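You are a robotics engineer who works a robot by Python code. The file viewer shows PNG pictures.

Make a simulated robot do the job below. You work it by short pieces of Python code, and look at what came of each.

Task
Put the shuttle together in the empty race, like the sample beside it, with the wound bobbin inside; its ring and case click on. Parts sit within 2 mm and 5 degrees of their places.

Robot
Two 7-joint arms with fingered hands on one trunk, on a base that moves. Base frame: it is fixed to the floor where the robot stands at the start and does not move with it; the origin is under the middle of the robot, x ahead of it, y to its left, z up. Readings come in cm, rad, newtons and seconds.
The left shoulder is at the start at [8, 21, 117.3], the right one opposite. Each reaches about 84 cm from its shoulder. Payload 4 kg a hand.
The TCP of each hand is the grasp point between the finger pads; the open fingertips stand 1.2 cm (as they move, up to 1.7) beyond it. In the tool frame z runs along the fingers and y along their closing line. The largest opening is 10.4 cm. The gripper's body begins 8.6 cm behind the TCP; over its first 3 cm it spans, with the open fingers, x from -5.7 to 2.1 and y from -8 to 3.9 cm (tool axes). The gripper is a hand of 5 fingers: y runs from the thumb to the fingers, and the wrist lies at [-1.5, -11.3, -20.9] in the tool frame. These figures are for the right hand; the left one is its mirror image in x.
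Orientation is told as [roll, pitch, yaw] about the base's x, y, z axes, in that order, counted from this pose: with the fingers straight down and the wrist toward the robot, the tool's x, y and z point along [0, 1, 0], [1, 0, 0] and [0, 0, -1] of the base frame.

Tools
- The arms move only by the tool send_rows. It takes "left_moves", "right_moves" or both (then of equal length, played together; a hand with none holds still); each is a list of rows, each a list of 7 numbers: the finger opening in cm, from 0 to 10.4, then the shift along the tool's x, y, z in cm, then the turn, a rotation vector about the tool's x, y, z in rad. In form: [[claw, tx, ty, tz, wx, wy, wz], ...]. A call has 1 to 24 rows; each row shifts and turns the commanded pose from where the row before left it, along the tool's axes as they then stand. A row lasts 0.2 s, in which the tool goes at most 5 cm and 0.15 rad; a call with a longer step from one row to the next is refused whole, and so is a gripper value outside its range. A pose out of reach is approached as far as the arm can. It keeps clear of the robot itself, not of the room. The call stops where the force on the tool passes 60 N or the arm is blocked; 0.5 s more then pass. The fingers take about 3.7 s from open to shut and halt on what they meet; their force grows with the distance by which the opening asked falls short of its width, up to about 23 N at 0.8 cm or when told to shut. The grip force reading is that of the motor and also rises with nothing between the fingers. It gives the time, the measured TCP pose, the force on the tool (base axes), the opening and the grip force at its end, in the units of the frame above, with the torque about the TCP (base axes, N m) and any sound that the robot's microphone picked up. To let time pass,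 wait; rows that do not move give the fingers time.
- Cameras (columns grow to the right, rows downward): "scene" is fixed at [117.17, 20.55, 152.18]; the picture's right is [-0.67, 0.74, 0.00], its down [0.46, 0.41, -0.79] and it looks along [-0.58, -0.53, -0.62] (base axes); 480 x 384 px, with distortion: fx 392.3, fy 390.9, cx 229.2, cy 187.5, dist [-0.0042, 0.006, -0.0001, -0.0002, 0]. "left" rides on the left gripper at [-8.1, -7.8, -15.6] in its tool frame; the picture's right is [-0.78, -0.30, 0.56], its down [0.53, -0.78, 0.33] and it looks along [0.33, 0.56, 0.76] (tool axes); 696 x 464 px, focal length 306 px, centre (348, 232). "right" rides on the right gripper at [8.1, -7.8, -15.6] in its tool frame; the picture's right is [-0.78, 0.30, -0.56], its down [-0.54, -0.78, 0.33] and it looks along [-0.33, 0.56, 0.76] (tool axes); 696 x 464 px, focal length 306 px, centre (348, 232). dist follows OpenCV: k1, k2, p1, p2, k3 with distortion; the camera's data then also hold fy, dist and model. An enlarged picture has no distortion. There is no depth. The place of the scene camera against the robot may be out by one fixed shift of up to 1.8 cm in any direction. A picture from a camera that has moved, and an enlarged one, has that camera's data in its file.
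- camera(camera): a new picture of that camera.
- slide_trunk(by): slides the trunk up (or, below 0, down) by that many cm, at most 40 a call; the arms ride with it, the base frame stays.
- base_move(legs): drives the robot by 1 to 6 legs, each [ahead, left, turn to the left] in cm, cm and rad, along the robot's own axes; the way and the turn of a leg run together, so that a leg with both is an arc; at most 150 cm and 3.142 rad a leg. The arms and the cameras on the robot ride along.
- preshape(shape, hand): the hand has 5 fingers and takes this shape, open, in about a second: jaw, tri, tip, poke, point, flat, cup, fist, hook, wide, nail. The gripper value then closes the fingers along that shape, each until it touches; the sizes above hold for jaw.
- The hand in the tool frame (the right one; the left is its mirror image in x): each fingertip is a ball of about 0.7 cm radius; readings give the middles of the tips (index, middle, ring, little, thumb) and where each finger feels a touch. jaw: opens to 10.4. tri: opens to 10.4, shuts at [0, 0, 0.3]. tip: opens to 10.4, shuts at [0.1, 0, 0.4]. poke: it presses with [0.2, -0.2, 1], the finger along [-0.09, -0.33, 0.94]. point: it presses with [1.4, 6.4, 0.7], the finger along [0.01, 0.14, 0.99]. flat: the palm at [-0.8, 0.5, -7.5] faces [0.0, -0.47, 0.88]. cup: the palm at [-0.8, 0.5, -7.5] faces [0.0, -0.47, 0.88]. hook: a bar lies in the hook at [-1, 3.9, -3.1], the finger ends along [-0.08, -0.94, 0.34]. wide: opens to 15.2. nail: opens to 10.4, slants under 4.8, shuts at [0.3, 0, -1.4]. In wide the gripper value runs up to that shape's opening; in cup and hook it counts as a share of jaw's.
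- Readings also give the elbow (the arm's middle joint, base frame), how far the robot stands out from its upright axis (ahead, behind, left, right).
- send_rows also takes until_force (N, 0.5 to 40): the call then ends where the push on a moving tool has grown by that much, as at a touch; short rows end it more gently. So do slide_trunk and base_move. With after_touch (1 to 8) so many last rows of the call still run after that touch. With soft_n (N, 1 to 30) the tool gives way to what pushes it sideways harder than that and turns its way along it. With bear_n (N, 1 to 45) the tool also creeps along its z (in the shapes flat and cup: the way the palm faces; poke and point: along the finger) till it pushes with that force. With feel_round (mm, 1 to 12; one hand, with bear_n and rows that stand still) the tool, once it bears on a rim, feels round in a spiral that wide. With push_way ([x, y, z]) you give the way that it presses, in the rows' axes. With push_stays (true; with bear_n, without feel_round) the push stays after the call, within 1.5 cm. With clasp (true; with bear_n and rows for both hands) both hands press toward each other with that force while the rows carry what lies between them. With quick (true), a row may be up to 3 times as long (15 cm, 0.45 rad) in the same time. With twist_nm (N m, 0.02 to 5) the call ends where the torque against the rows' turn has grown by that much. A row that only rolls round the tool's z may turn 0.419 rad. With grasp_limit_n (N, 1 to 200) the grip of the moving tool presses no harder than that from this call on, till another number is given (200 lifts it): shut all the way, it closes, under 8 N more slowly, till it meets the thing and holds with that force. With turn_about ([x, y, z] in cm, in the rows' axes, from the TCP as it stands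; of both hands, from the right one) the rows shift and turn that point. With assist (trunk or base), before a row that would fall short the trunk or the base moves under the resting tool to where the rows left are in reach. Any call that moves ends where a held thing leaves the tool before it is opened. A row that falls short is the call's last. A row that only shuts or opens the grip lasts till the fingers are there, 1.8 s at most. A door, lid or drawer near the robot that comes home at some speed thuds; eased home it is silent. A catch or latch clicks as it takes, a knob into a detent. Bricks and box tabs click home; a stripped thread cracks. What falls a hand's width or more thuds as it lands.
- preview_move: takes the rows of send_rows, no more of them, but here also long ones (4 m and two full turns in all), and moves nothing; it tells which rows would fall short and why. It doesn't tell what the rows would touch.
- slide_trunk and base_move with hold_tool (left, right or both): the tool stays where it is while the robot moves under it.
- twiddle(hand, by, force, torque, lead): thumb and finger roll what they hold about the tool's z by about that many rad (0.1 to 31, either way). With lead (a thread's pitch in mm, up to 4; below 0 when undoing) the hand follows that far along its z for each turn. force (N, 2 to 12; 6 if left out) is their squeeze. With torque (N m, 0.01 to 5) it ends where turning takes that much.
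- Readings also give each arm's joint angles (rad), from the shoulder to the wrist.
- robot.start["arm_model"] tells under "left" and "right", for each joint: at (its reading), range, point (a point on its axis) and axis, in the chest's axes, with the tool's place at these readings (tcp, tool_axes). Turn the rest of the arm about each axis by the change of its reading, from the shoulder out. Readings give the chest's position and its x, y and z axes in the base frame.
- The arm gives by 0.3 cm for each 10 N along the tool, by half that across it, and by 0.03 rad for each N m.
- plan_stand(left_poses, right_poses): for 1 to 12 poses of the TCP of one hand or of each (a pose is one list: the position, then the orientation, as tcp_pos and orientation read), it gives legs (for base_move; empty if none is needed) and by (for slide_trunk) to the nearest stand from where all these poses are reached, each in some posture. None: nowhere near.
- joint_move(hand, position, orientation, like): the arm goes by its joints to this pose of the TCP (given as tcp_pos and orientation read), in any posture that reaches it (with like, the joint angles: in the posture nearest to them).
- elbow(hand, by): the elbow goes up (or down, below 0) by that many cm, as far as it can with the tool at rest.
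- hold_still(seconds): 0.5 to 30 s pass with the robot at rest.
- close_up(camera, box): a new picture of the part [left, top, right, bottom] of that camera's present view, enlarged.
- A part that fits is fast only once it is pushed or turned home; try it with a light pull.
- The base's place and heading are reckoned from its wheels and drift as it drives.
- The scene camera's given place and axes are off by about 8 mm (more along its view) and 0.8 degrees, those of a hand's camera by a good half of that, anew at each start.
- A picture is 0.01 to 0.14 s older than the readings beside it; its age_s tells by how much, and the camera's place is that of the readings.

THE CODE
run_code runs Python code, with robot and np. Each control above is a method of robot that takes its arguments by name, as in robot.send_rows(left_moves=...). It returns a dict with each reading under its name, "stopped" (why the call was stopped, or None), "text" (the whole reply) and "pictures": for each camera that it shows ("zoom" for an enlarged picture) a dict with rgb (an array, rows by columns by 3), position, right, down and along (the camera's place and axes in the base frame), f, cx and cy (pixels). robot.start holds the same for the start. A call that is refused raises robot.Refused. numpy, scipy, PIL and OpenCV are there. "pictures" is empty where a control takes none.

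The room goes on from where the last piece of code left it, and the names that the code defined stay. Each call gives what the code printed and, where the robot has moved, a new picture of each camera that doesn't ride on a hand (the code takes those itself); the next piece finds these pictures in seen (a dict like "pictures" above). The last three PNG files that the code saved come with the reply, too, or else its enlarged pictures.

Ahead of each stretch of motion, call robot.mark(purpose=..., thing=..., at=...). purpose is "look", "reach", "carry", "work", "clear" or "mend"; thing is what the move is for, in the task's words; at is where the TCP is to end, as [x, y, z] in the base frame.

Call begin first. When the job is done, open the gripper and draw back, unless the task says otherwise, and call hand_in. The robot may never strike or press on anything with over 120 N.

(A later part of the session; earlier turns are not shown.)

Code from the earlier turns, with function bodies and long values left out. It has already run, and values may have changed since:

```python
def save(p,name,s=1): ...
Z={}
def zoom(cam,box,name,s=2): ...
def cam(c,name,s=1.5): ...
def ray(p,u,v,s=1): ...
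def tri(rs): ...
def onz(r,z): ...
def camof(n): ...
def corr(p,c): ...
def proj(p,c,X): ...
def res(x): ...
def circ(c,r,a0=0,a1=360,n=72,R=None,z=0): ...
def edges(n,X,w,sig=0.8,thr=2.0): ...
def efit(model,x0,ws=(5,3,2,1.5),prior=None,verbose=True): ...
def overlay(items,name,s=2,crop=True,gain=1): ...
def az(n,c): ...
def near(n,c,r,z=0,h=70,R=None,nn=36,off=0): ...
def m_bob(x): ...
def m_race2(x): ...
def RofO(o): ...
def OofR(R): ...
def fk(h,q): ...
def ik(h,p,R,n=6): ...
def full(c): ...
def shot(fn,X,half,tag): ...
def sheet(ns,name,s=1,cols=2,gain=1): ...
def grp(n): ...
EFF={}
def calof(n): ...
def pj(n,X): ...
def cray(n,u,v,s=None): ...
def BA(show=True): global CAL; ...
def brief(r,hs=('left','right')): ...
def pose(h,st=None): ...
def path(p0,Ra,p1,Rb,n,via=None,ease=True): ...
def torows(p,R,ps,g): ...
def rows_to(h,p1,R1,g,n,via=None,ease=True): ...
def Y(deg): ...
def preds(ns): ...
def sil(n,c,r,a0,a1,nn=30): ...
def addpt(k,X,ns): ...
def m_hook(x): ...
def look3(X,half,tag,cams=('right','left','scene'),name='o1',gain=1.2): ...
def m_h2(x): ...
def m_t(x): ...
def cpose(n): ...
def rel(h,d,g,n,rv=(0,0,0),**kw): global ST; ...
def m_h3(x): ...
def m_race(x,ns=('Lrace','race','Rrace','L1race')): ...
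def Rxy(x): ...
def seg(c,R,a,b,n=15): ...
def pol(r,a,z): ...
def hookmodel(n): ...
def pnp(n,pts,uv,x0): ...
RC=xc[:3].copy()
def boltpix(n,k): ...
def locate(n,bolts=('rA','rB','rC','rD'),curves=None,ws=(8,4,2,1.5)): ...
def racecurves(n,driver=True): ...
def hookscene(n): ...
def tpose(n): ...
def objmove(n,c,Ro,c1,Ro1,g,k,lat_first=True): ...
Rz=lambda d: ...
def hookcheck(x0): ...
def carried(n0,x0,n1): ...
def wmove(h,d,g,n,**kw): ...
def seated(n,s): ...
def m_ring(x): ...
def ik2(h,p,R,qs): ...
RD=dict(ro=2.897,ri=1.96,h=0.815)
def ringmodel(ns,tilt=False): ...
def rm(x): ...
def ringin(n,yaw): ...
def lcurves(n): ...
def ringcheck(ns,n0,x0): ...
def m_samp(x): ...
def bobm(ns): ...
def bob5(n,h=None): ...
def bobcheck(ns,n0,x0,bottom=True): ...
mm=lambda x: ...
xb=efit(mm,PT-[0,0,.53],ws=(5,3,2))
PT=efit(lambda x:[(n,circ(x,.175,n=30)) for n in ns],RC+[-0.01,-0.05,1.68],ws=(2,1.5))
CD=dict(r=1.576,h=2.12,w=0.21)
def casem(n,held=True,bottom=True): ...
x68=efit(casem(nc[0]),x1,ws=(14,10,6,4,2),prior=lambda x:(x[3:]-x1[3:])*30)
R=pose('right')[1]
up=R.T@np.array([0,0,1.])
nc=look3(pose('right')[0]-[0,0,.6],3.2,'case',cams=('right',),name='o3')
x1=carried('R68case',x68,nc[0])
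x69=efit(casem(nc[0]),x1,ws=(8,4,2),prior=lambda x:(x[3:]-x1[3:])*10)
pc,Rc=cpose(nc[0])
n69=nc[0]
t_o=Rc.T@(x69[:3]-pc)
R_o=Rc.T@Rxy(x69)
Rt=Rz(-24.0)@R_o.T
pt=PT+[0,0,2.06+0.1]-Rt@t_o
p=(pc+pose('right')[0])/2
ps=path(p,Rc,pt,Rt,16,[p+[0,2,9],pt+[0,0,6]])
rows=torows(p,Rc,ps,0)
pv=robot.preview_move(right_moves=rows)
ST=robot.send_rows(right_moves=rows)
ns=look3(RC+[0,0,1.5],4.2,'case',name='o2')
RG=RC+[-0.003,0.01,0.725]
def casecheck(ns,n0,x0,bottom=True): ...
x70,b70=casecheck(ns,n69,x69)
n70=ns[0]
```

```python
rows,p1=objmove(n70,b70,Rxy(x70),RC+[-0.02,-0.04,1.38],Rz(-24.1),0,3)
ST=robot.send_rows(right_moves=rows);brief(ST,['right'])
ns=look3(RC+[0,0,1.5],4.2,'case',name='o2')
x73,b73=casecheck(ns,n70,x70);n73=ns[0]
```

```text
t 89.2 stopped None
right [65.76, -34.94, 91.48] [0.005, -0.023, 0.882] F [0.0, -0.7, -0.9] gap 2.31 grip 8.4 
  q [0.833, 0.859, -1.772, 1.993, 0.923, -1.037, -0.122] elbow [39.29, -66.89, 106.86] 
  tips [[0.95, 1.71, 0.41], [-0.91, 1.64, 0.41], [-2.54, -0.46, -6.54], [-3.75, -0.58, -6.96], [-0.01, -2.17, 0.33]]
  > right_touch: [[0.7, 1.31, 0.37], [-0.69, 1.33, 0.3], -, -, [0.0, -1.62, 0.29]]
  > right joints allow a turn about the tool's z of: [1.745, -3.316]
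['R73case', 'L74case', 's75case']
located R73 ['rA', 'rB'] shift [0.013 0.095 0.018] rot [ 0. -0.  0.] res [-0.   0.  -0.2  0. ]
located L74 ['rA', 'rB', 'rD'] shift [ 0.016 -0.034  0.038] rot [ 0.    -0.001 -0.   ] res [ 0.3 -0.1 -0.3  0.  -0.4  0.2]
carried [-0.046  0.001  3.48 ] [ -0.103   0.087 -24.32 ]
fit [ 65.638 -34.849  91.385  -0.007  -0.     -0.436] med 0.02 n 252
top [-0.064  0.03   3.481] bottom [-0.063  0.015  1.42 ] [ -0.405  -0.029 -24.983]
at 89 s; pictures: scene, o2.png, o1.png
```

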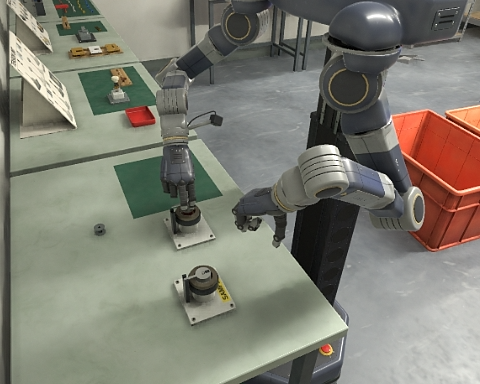

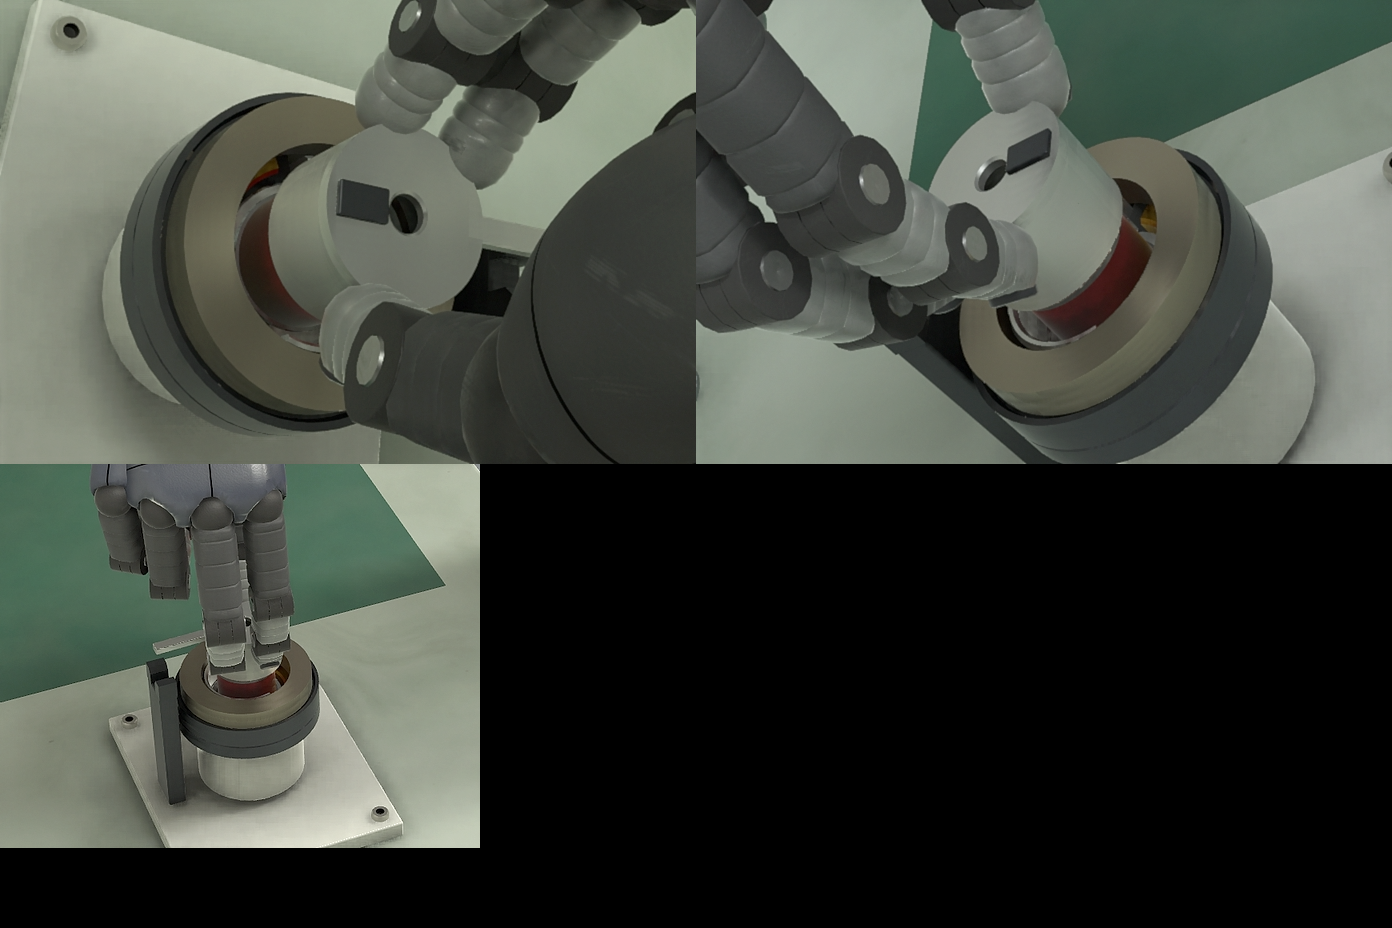

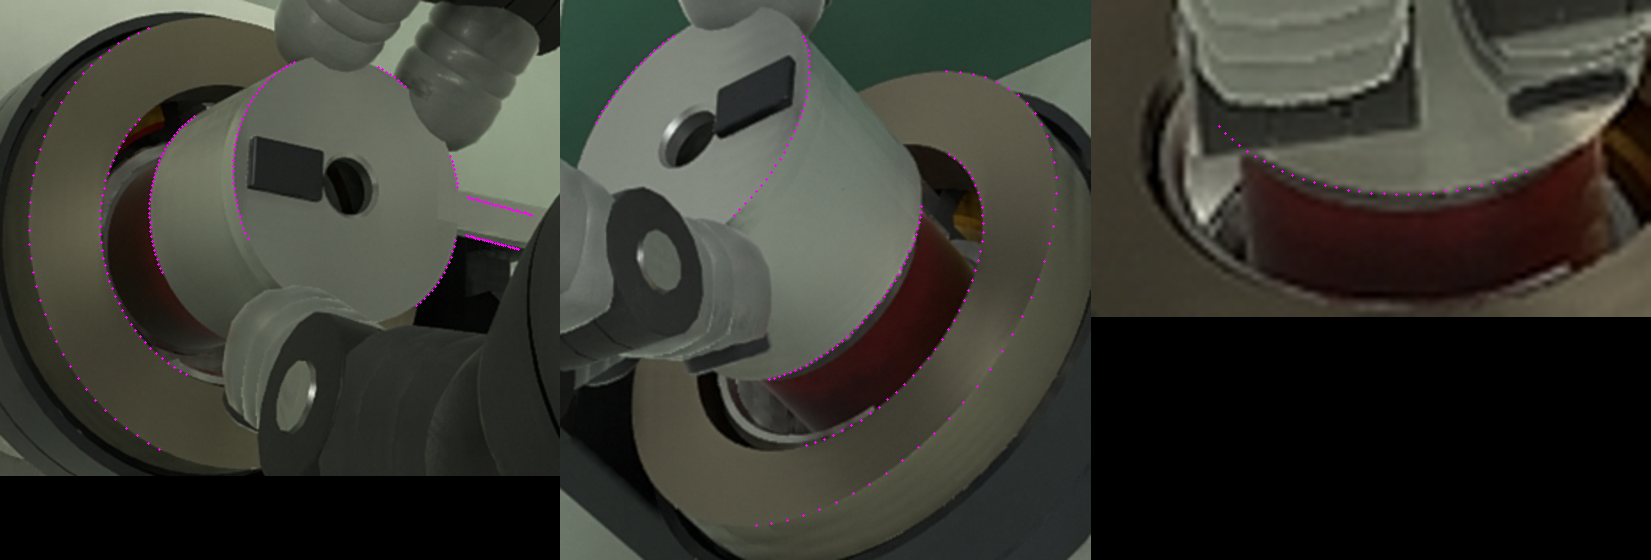

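```python
p,R=tpose(n73);D=Rz(-23.8)@Rxy(x73).T;p1=RC+[-0.02,-0.04,1.3]+D@(p-b73);R1=D@R
ps=path(p,R,p1,R1,1,ease=False)+path(p1,R1,p1-[0,0,1.15],R1,5,ease=False)
ST=robot.send_rows(right_moves=torows(p,R,ps,0),until_force=3.5);brief(ST,['right'])
ns=look3(RC+[0,0,1.2],4.2,'case',name='o2')
x76,b76=casecheck(ns,n73,x73,False);n76=ns[0]
```

```text
t 90.9 stopped None
right [65.9, -34.92, 90.07] [0.005, -0.029, 0.907] F [1.2, -0.2, 0.1] gap 2.31 grip 7.9 
  q [0.852, 0.848, -1.806, 1.958, 0.941, -0.993, -0.185] elbow [39.01, -66.59, 106.68] 
  tips [[0.95, 1.71, 0.41], [-0.91, 1.64, 0.41], [-2.54, -0.46, -6.54], [-3.75, -0.58, -6.96], [-0.01, -2.17, 0.33]]
  > right_touch: [[0.73, 1.42, 0.39], [-0.71, 1.26, 0.21], -, -, [0.02, -1.62, 0.22]]
  > right joints allow a turn about the tool's z of: [1.745, -3.316]
['R76case', 'L77case', 's78case']
located R76 ['rA', 'rB'] shift [-0.027 -0.035 -0.067] rot [-0.001 -0.    -0.   ] res [0.  0.2 0.  0.1]
located L77 ['rA', 'rB', 'rD'] shift [ 0.019 -0.023  0.042] rot [ 0.    -0.001 -0.   ] res [ 0.2 -0.2 -0.2 -0.  -0.4  0.1]
carried [-0.008 -0.079  2.146] [ -0.139  -0.208 -23.605]
fit [ 65.695 -34.955  90.043  -0.003  -0.     -0.414] med 0.03 n 146
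top [-0.007 -0.076  2.139] bottom [-0.006 -0.083  0.078] [ -0.199  -0.026 -23.721]
at 91 s; pictures: scene, o2.png, o1.png
```

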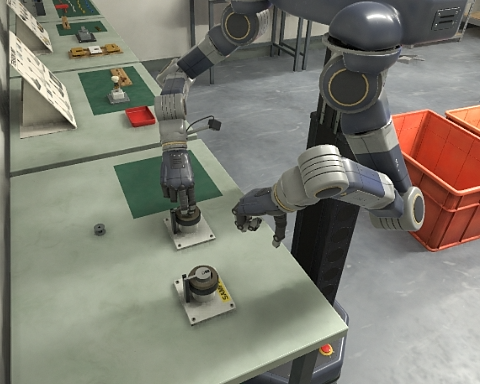

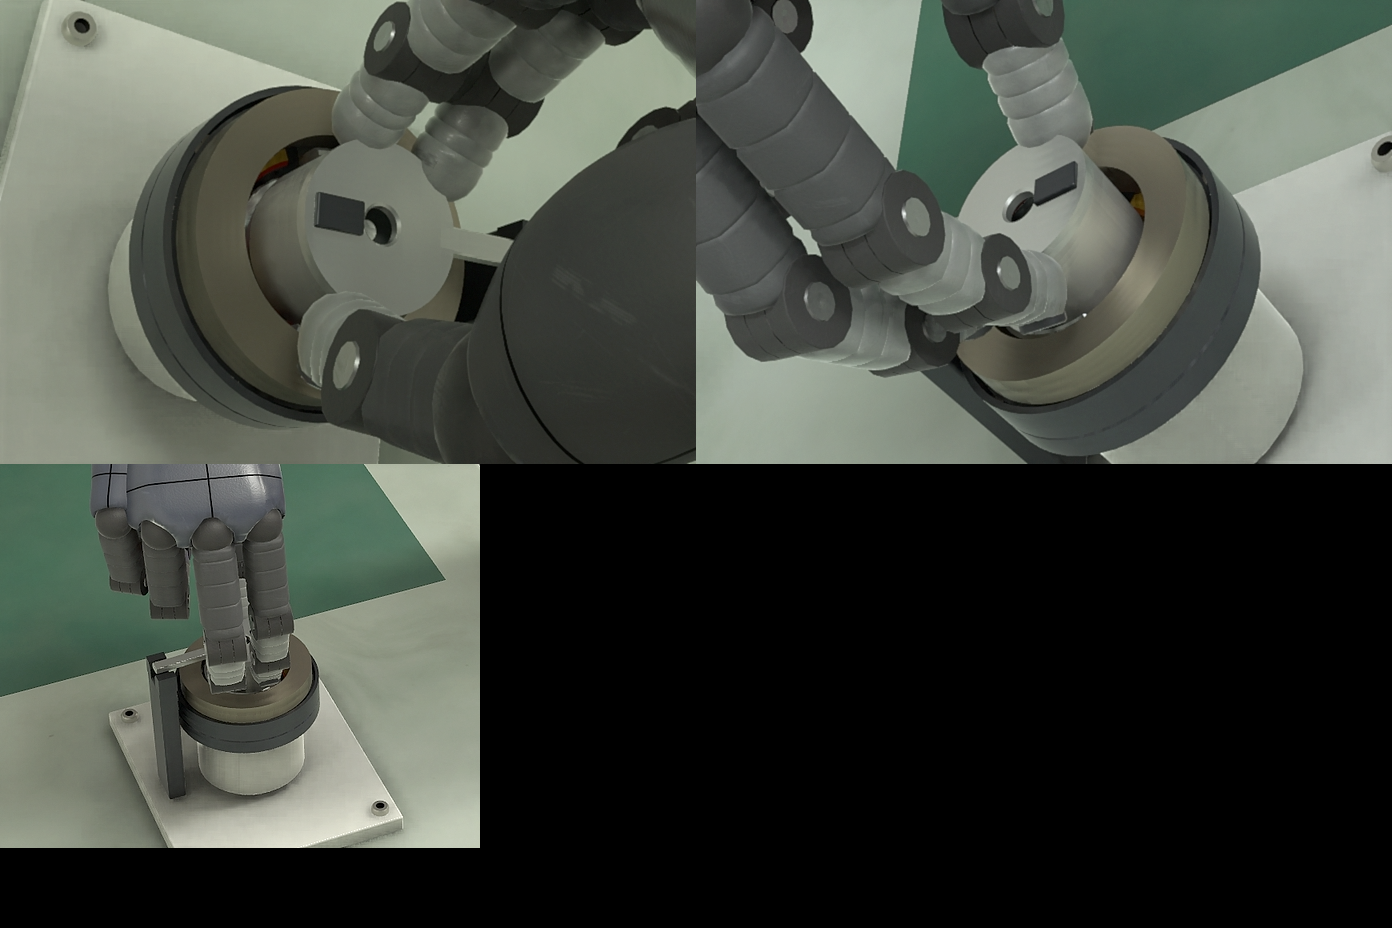

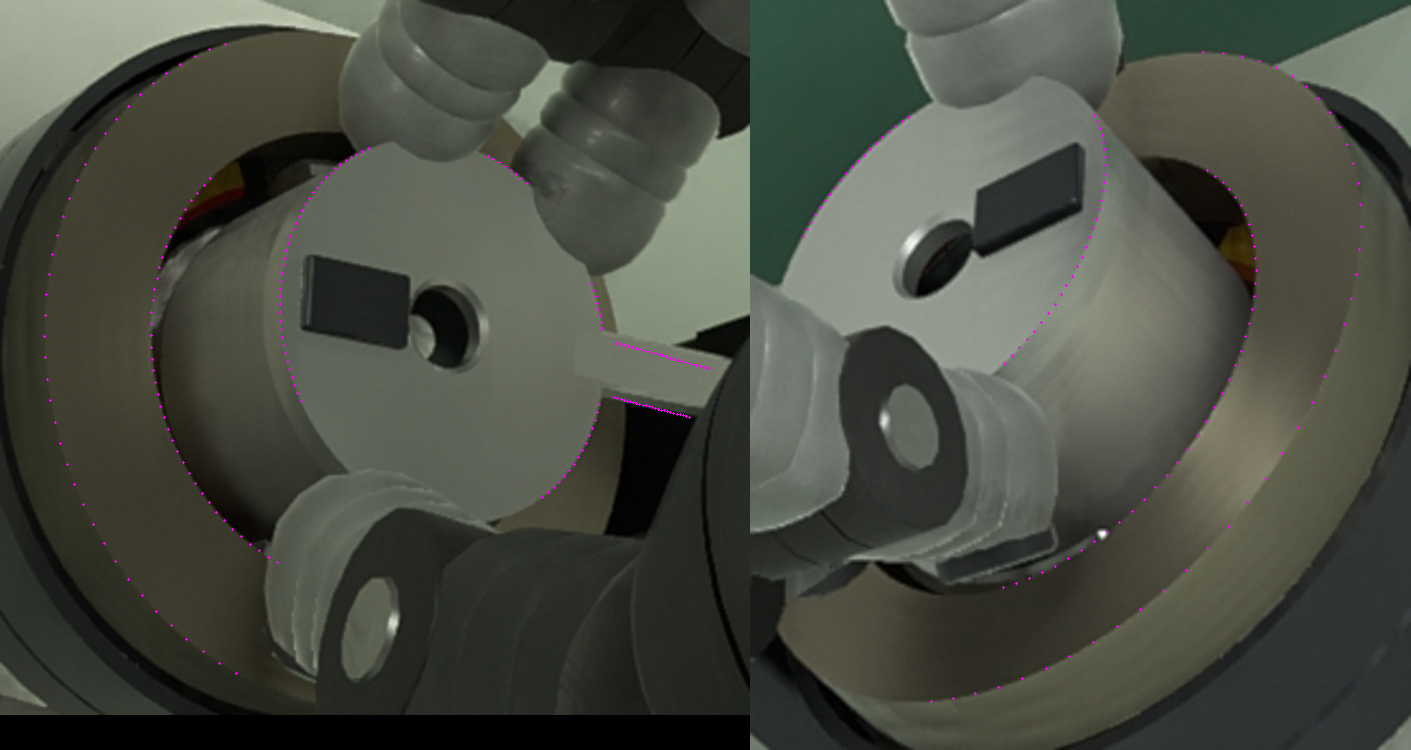

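```python
def yawfit(ns,x):
    best=[]
    for y0 in(-27,-24,-21):
        def m(y):
            xx=x.copy();xx[5]=y[0];c=xx[:3];R=Rxy(xx);w=CD['w']
            return [(ns[0],seg(c,R,[1.7,w,0],[2.6,w,0],25)),(ns[0],seg(c,R,[1.7,-w,-0.24],[2.5,-w,-0.24],25)),(ns[2],seg(c,R,[2.2,-w,0],[4,-w,0],25))]
        y=efit(m,[np.radians(y0)],ws=(4,2),verbose=False);best.append(y[0])
    print(np.degrees(best));overlay(m([np.median(best)]),'o1',crop=True);return np.median(best)
yawfit(ns,x76);save(Z[ns[2]],'o2.png',2.5)
```

```text
[-27.337 -21.461 -21.323]
at 91 s; pictures: o1.png, o2.png
```

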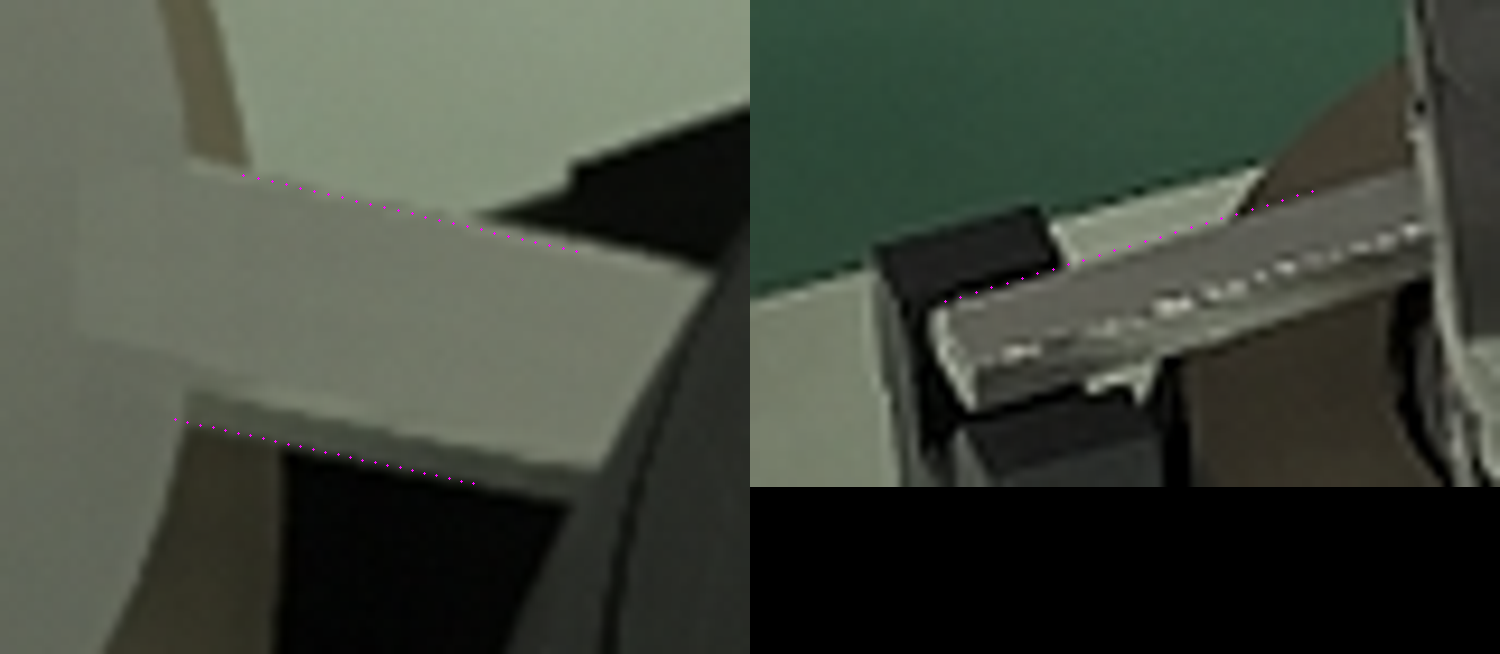

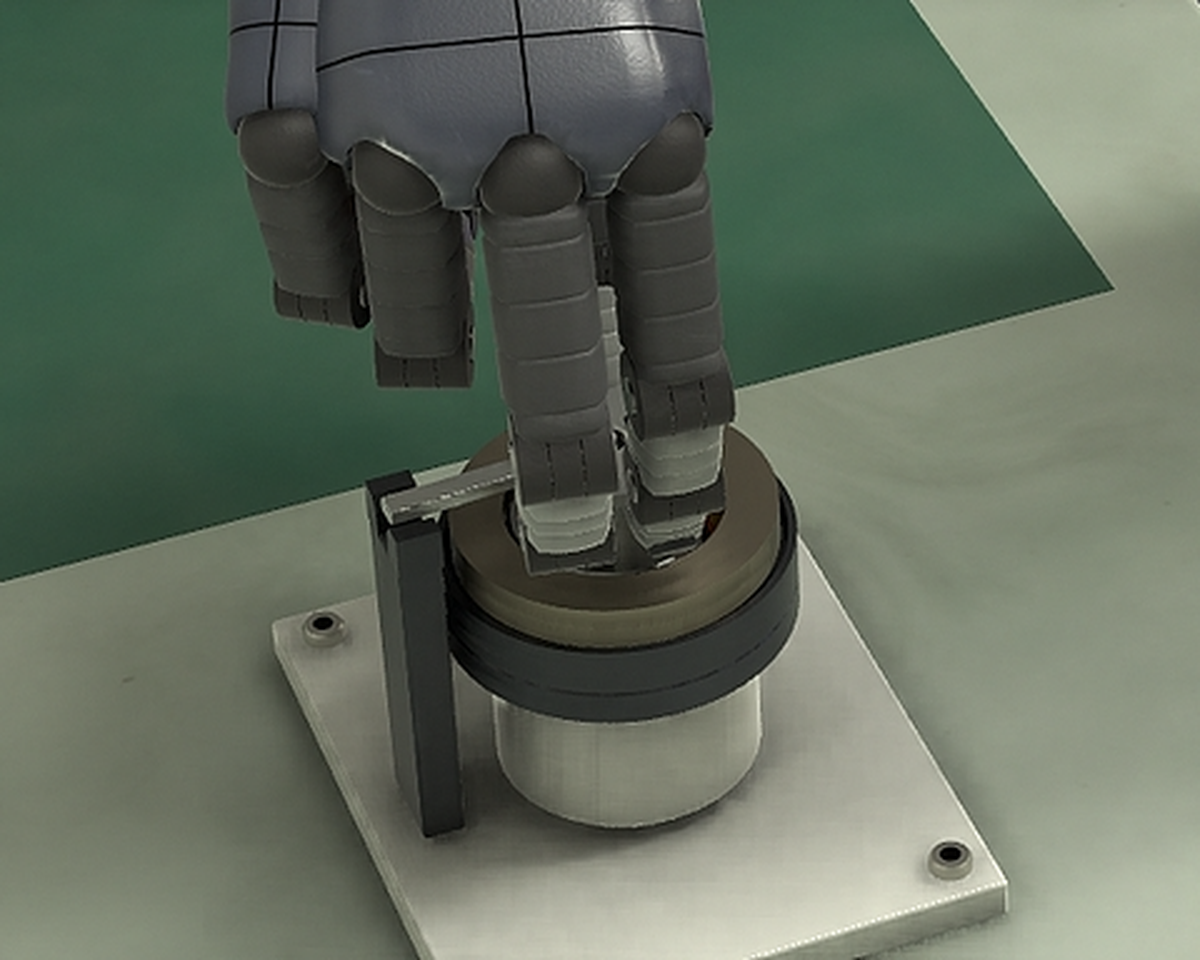

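```python
x76[5]=np.radians(-21.3)
rows,p1=objmove(n76,x76[:3],Rxy(x76),RC+[-0.01,-0.03,1.62],Rz(-23.9),0,3)
ST=robot.send_rows(right_moves=rows,until_force=4);brief(ST,['right'])
ns=look3(RC+[0,0,1.2],4.2,'case',name='o2')
x79,b79=casecheck(ns,n76,x76,False);n79=ns[0]
import shutil;shutil.copy('o1.png','o3.png');x79[5]=yawfit(ns,x79)
```

```text
t 91.8 stopped None
right [65.8, -34.86, 89.9] [0.008, -0.037, 0.867] F [0.2, 0.4, 3.3] gap 2.35 grip 8.0 
  q [0.873, 0.824, -1.824, 1.963, 0.894, -0.984, -0.148] elbow [38.27, -66.34, 106.4] 
  tips [[0.95, 1.71, 0.41], [-0.9, 1.8, 0.35], [-2.54, -0.46, -6.54], [-3.75, -0.58, -6.96], [0.01, -2.11, 0.3]]
  > right_touch: [[0.65, 1.47, 0.38], [-0.72, 1.34, 0.29], -, -, [0.18, -1.76, 0.59]]
  > right joints allow a turn about the tool's z of: [3.84, -3.316]
['R79case', 'L80case', 's81case']
located R79 ['rA', 'rB'] shift [0.035 0.051 0.049] rot [0.001 0.    0.   ] res [-0.1 -0.3  0.   0. ]
located L80 ['rA', 'rB', 'rD'] shift [ 0.018 -0.025  0.04 ] rot [ 0.    -0.001 -0.   ] res [ 0.3 -0.2 -0.2  0.  -0.4  0.1]
carried [ 0.048 -0.01   1.848] [  0.172  -0.252 -23.598]
fit [ 65.738 -34.874  89.769  -0.     -0.006  -0.423] med 0.03 n 172
top [0.036 0.005 1.865] bottom [ 0.049  0.004 -0.196] [ -0.012  -0.361 -24.217]
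[-23.974 -24.061 -22.264]
at 92 s; pictures: scene, o2.png, o3.png, o1.png
```

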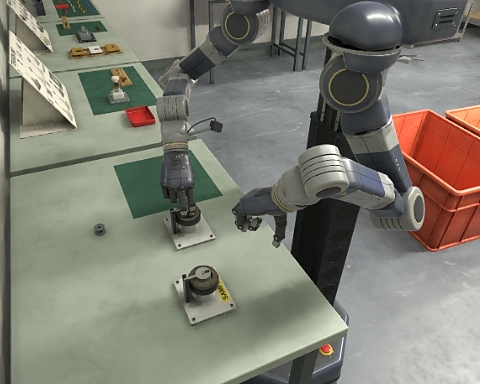

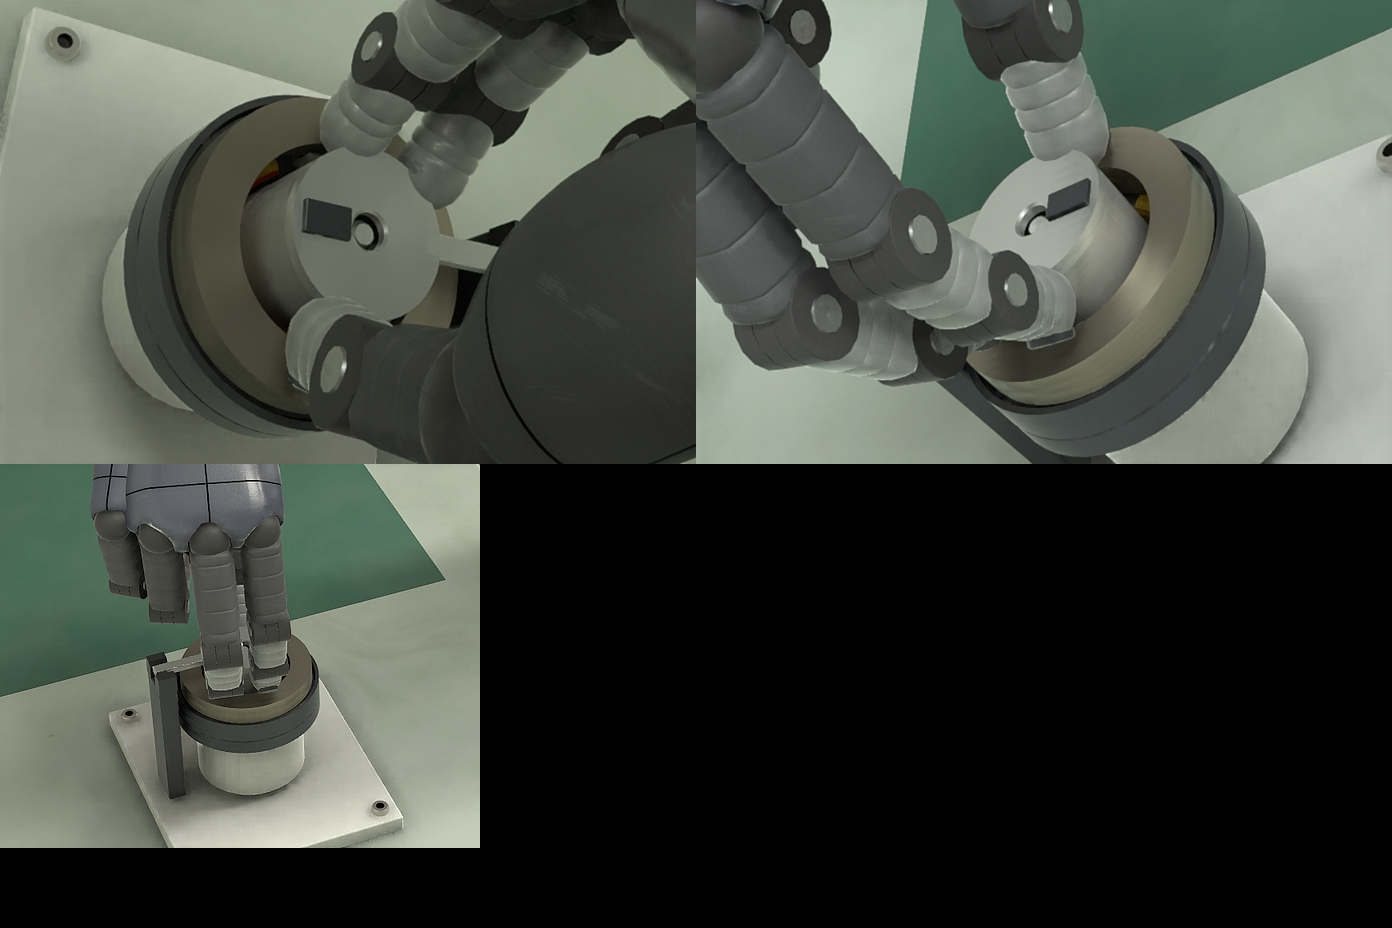

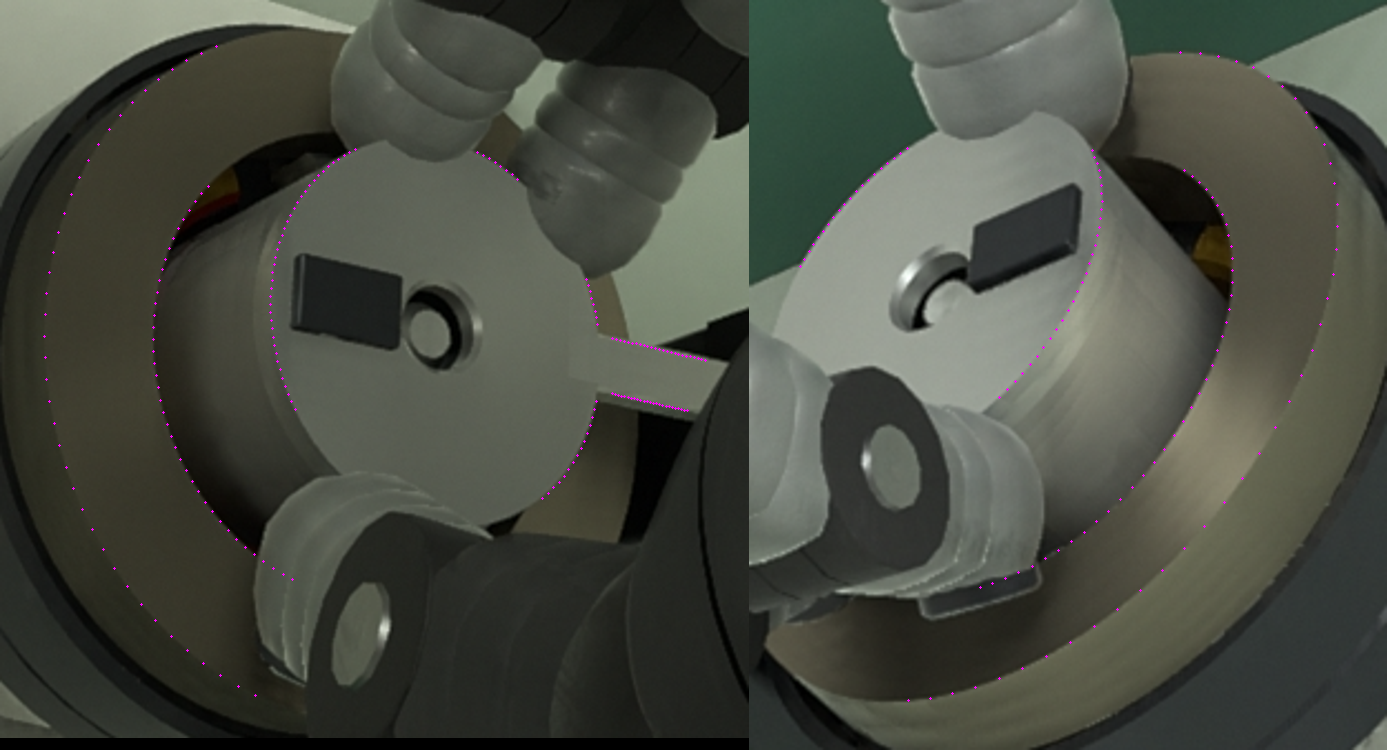

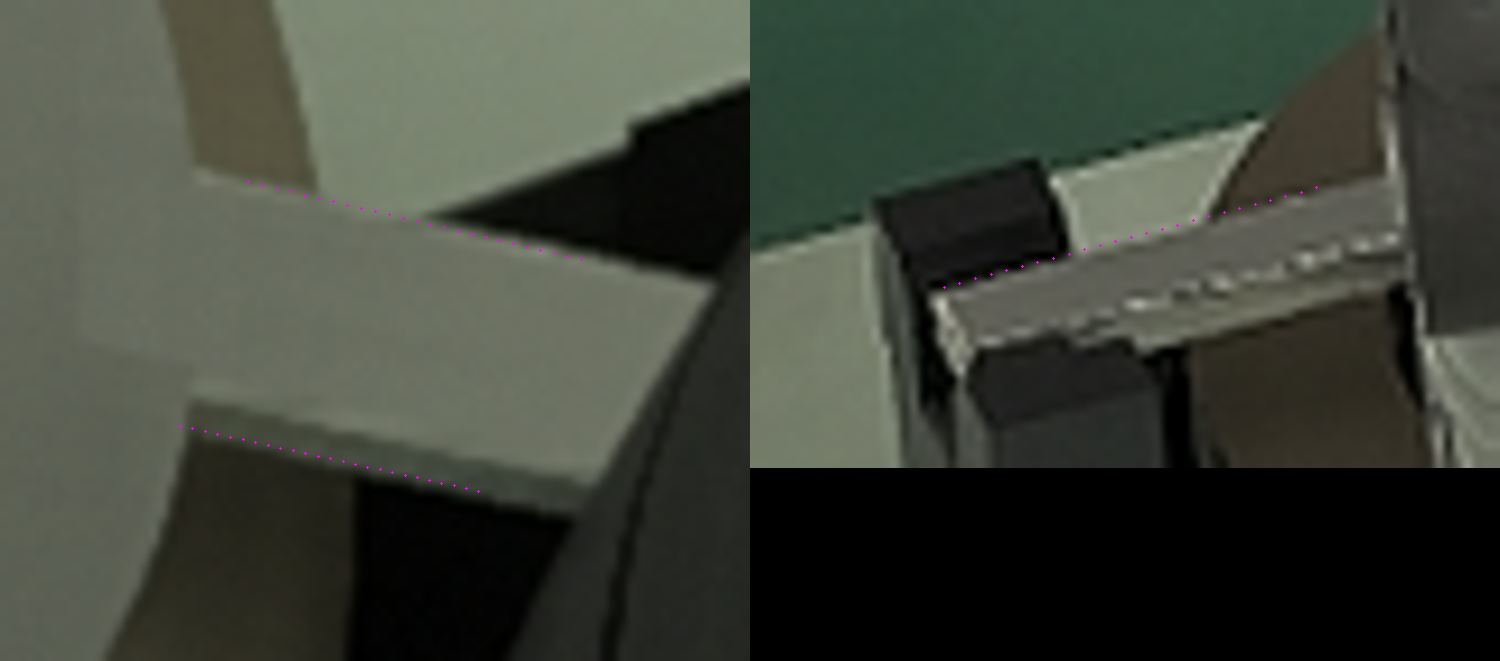

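```python
robot.mark(purpose='work',thing='bobbin case',at=[65.8,-34.85,90.6])
R=pose('right')[1];up=R.T@np.array([0,0,1.])
rows=[[3.6,0,0,0,0,0,0]]+[[3.6,*map(float,up*d),0.008,0,0] for d in(0.5,0.6,0.5)]+[[0.3,0,0,0,0,0,0]]
ST=robot.send_rows(right_moves=rows);brief(ST,['right'])
ns=look3(RC+[0,0,1.2],4.2,'case',name='o2')
locate(ns[0],bolts=('rA','rB'));p,R=tpose(ns[0]);print(R.T@(RC+[0,0,1.7]-p))
```

```text
t 95.2 stopped None
right [65.85, -34.91, 91.37] [0.012, -0.016, 0.867] F [-0.3, 0.5, -0.4] gap 0.56 grip 0.1 
  q [0.829, 0.846, -1.77, 1.986, 0.913, -1.044, -0.11] elbow [39.23, -66.67, 106.61] 
  tips [[0.78, 1.05, 0.4], [-0.91, 0.79, 0.41], [-2.51, -0.7, -5.63], [-3.61, -0.8, -6.19], [-0.02, -0.87, 0.16]]
  > right joints allow a turn about the tool's z of: [1.571, -3.316]
['R82case', 'L83case', 's84case']
located R82 ['rA', 'rB'] shift [-0.085 -0.072 -0.053] rot [-0.001 -0.     0.   ] res [ 0.   0.1 -0.1 -0. ]
[ 0.122 -0.216  1.62 ]
at 95 s; pictures: scene, o2.png
```

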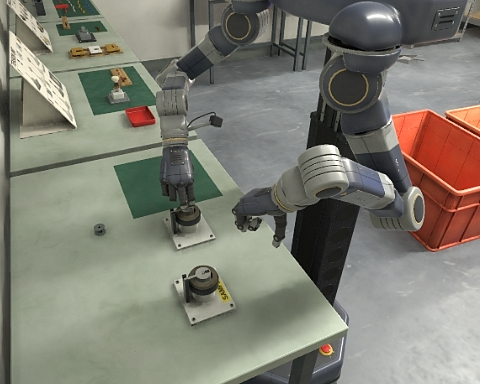

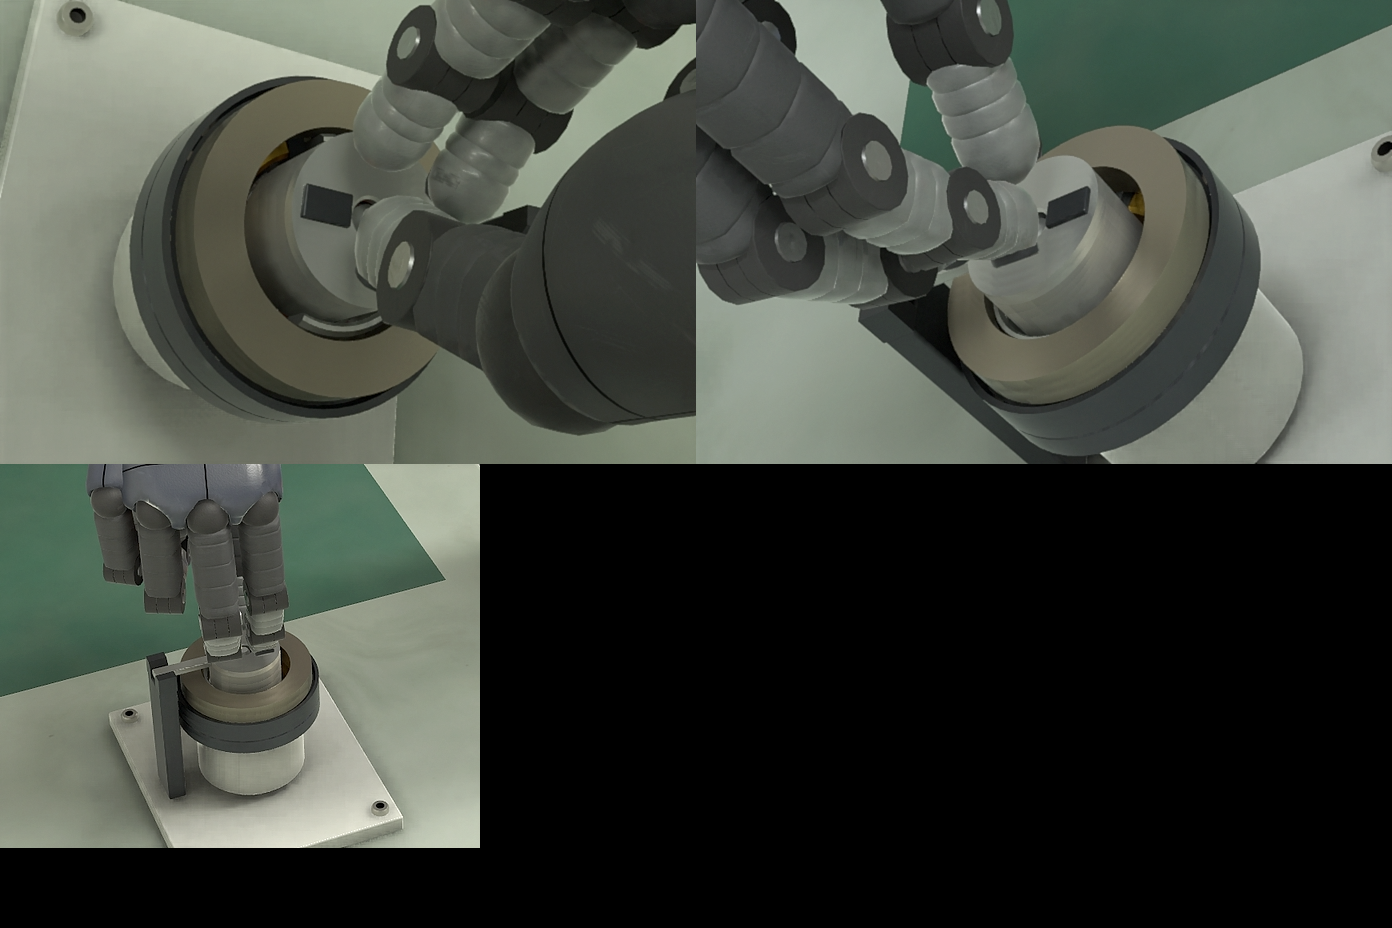

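```python
def casetop(l):
    EFF[grp(l)]=EFF['L80']
    m=lambda x:[(l,circ(np.r_[RC[:2]+x[1:],RC[2]+x[0]],CD['r'],140,270,50))]
    return m
m=casetop(ns[1]);efit(m,[1.7,0,0],ws=(6,3,2),prior=lambda x:x[1:]*100)
wmove('right',[-0.05,-0.05,-1.3],0.3,8,until_force=15)
ns=look3(RC+[0,0,1.2],4.2,'case',name='o2')
```

```text
fit [1.644 0.074 0.   ] med 0.06 n 50
t 97.6 stopped stopped in row 8 (right hand): the force on the tool changed by as much as was asked; the commanded pose now lies on the row's line, as far along as the tool got
right [65.95, -35.02, 90.63] [0.009, -0.008, 0.866] F [-0.3, 0.2, 1.4] gap 0.29 grip 0.1 
  q [0.827, 0.84, -1.778, 1.974, 0.901, -1.042, -0.112] elbow [39.36, -66.61, 106.83] 
  tips [[0.82, 0.78, 0.38], [-0.91, 0.79, 0.41], [-2.51, -0.7, -5.63], [-3.61, -0.8, -6.19], [0.0, -0.89, 0.33]]
  > right_touch: [-, -, -, -, [0.48, -1.27, 1.21]]
  > right joints allow a turn about the tool's z of: [1.745, -3.316]
  > heard: snap
  > stopped in row 8 (right hand): the force on the tool changed by as much as was asked; the commanded pose now lies on the row's line, as far along as the tool got
['R85case', 'L86case', 's87case']
at 98 s; pictures: scene, o2.png
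```

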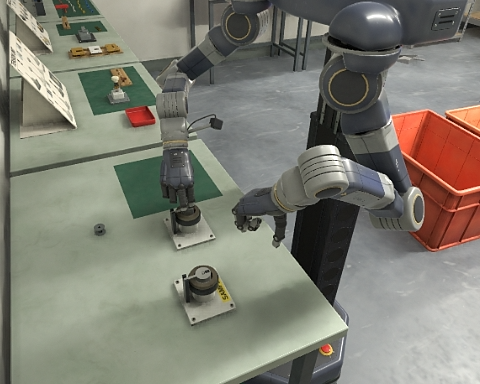

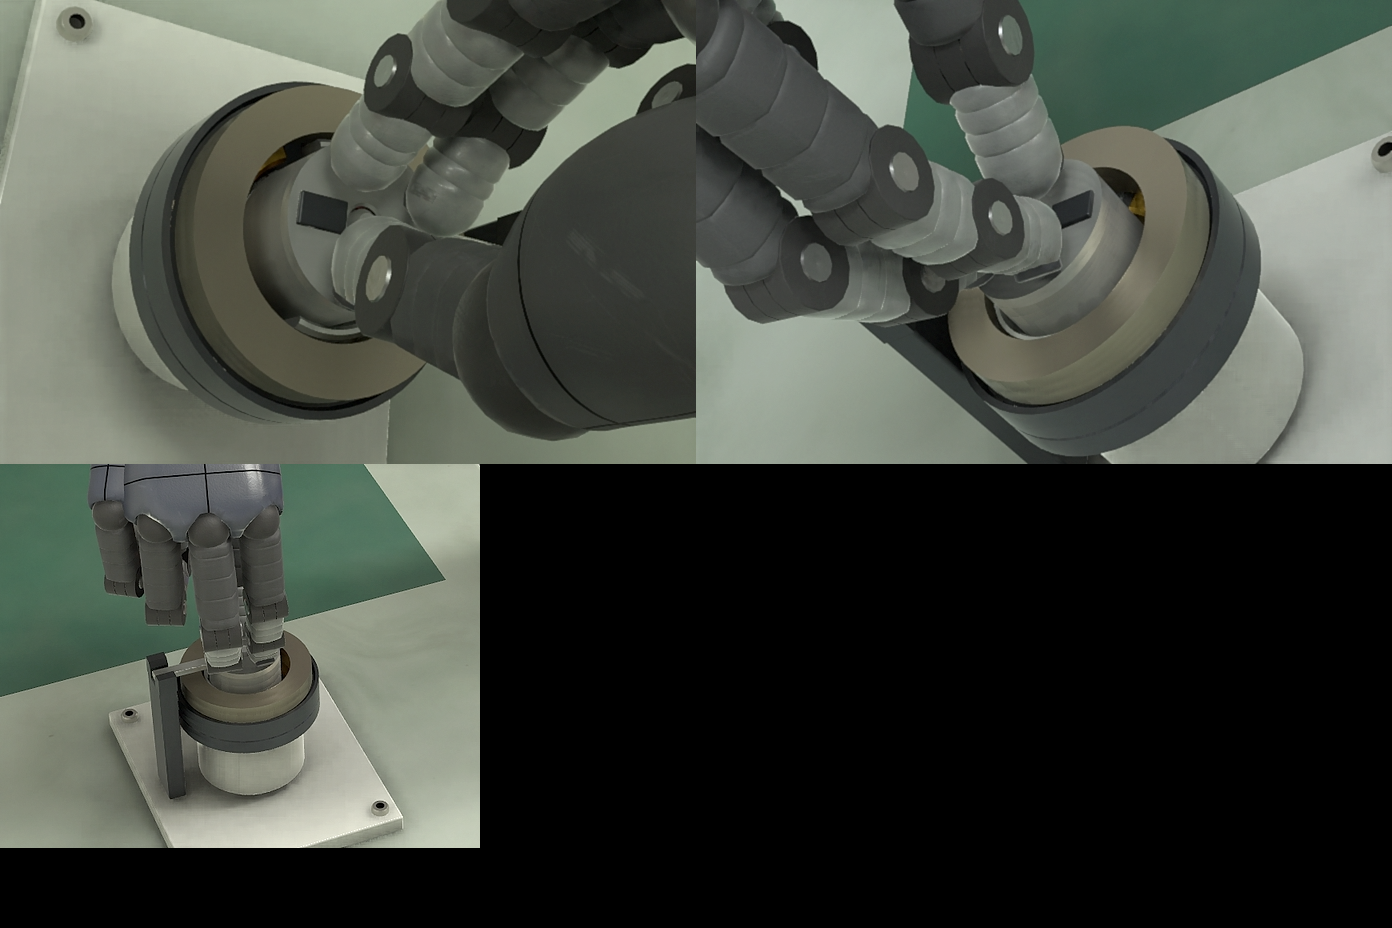

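```python
m=casetop(ns[1]);efit(m,[1.58,0.03,0],ws=(4,3,2),prior=lambda x:(x[1:]-[0.03,0])*100)
R=pose('right')[1];up=R.T@np.array([0,0,1.])
rows=[[3.7,*map(float,up*0.35),0.01,0,0],[3.7,0,0,0,0,0,0]]
ST=robot.send_rows(right_moves=rows);brief(ST,['right'])
if ST['right_finger_gap']>3.3:
    wmove('right',[0,0,-1.35],3.7,6,until_force=2.5)
ns=look3(RC+[0,0,1.2],4.2,'case',name='o2')
locate(ns[0],bolts=('rA','rB'));p,R=tpose(ns[0]);print(R.T@(RC+[0,0,1.58]-p))
x88,b88=casecheck(ns,ns[0],np.r_[RC+[0.01,0,1.59],0,0,np.radians(-24)],False)
```

```text
fit [1.556 0.055 0.   ] med 0.23 n 47
t 98.4 stopped None
right [65.85, -35.01, 90.95] [0.012, 0.001, 0.866] F [0.0, -0.4, -0.3] gap 3.52 grip 0.0 
  q [0.812, 0.845, -1.765, 1.976, 0.904, -1.058, -0.099] elbow [39.86, -66.47, 106.68] 
  tips [[0.82, 2.48, 0.38], [-0.93, 2.58, 0.41], [-2.51, -0.7, -5.63], [-3.61, -0.8, -6.19], [-0.02, -2.7, 0.32]]
  > right joints allow a turn about the tool's z of: [1.571, -3.316]
t 100.3 stopped stopped in row 6 (right hand): the force on the tool changed by as much as was asked; the commanded pose now lies on the row's line, as far along as the tool got
right [65.89, -34.8, 89.75] [0.012, 0.001, 0.866] F [0.8, 0.3, 1.1] gap 3.67 grip 0.1 
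  q [0.827, 0.827, -1.796, 1.957, 0.885, -1.03, -0.117] elbow [39.24, -66.26, 106.57] 
  tips [[0.82, 2.48, 0.38], [-0.93, 2.58, 0.41], [-2.51, -0.7, -5.63], [-3.61, -0.8, -6.19], [-0.02, -2.7, 0.32]]
  > right_touch: [-, [-1.31, 2.38, 1.19], -, -, -]
  > right joints allow a turn about the tool's z of: [1.745, -3.316]
  > stopped in row 6 (right hand): the force on the tool changed by as much as was asked; the commanded pose now lies on the row's line, as far along as the tool got
['R88case', 'L89case', 's90case']
located R88 ['rA', 'rB'] shift [0.085 0.061 0.081] rot [0.    0.001 0.   ] res [ 0.2 -0.1 -0.1  0. ]
[ 0.08  -0.213  0.27 ]
located R88 ['rA', 'rB'] shift [0.085 0.063 0.076] rot [0.    0.001 0.   ] res [ 0.3 -0.2 -0.   0. ]
located L89 ['rA', 'rB', 'rD'] shift [ 0.008 -0.024  0.042] rot [ 0.    -0.001 -0.   ] res [ 0.2 -0.2 -0.3  0.1 -0.4  0.2]
carried [0.01 0.   1.59] [  0.   0. -24.]
fit [ 65.758 -34.865  89.473  -0.002   0.007  -0.447] med 0.23 n 173
top [0.056 0.014 1.569] bottom [ 0.041  0.01  -0.492] [ -0.111   0.4   -25.617]
at 100 s; pictures: scene, o2.png, o1.png
```

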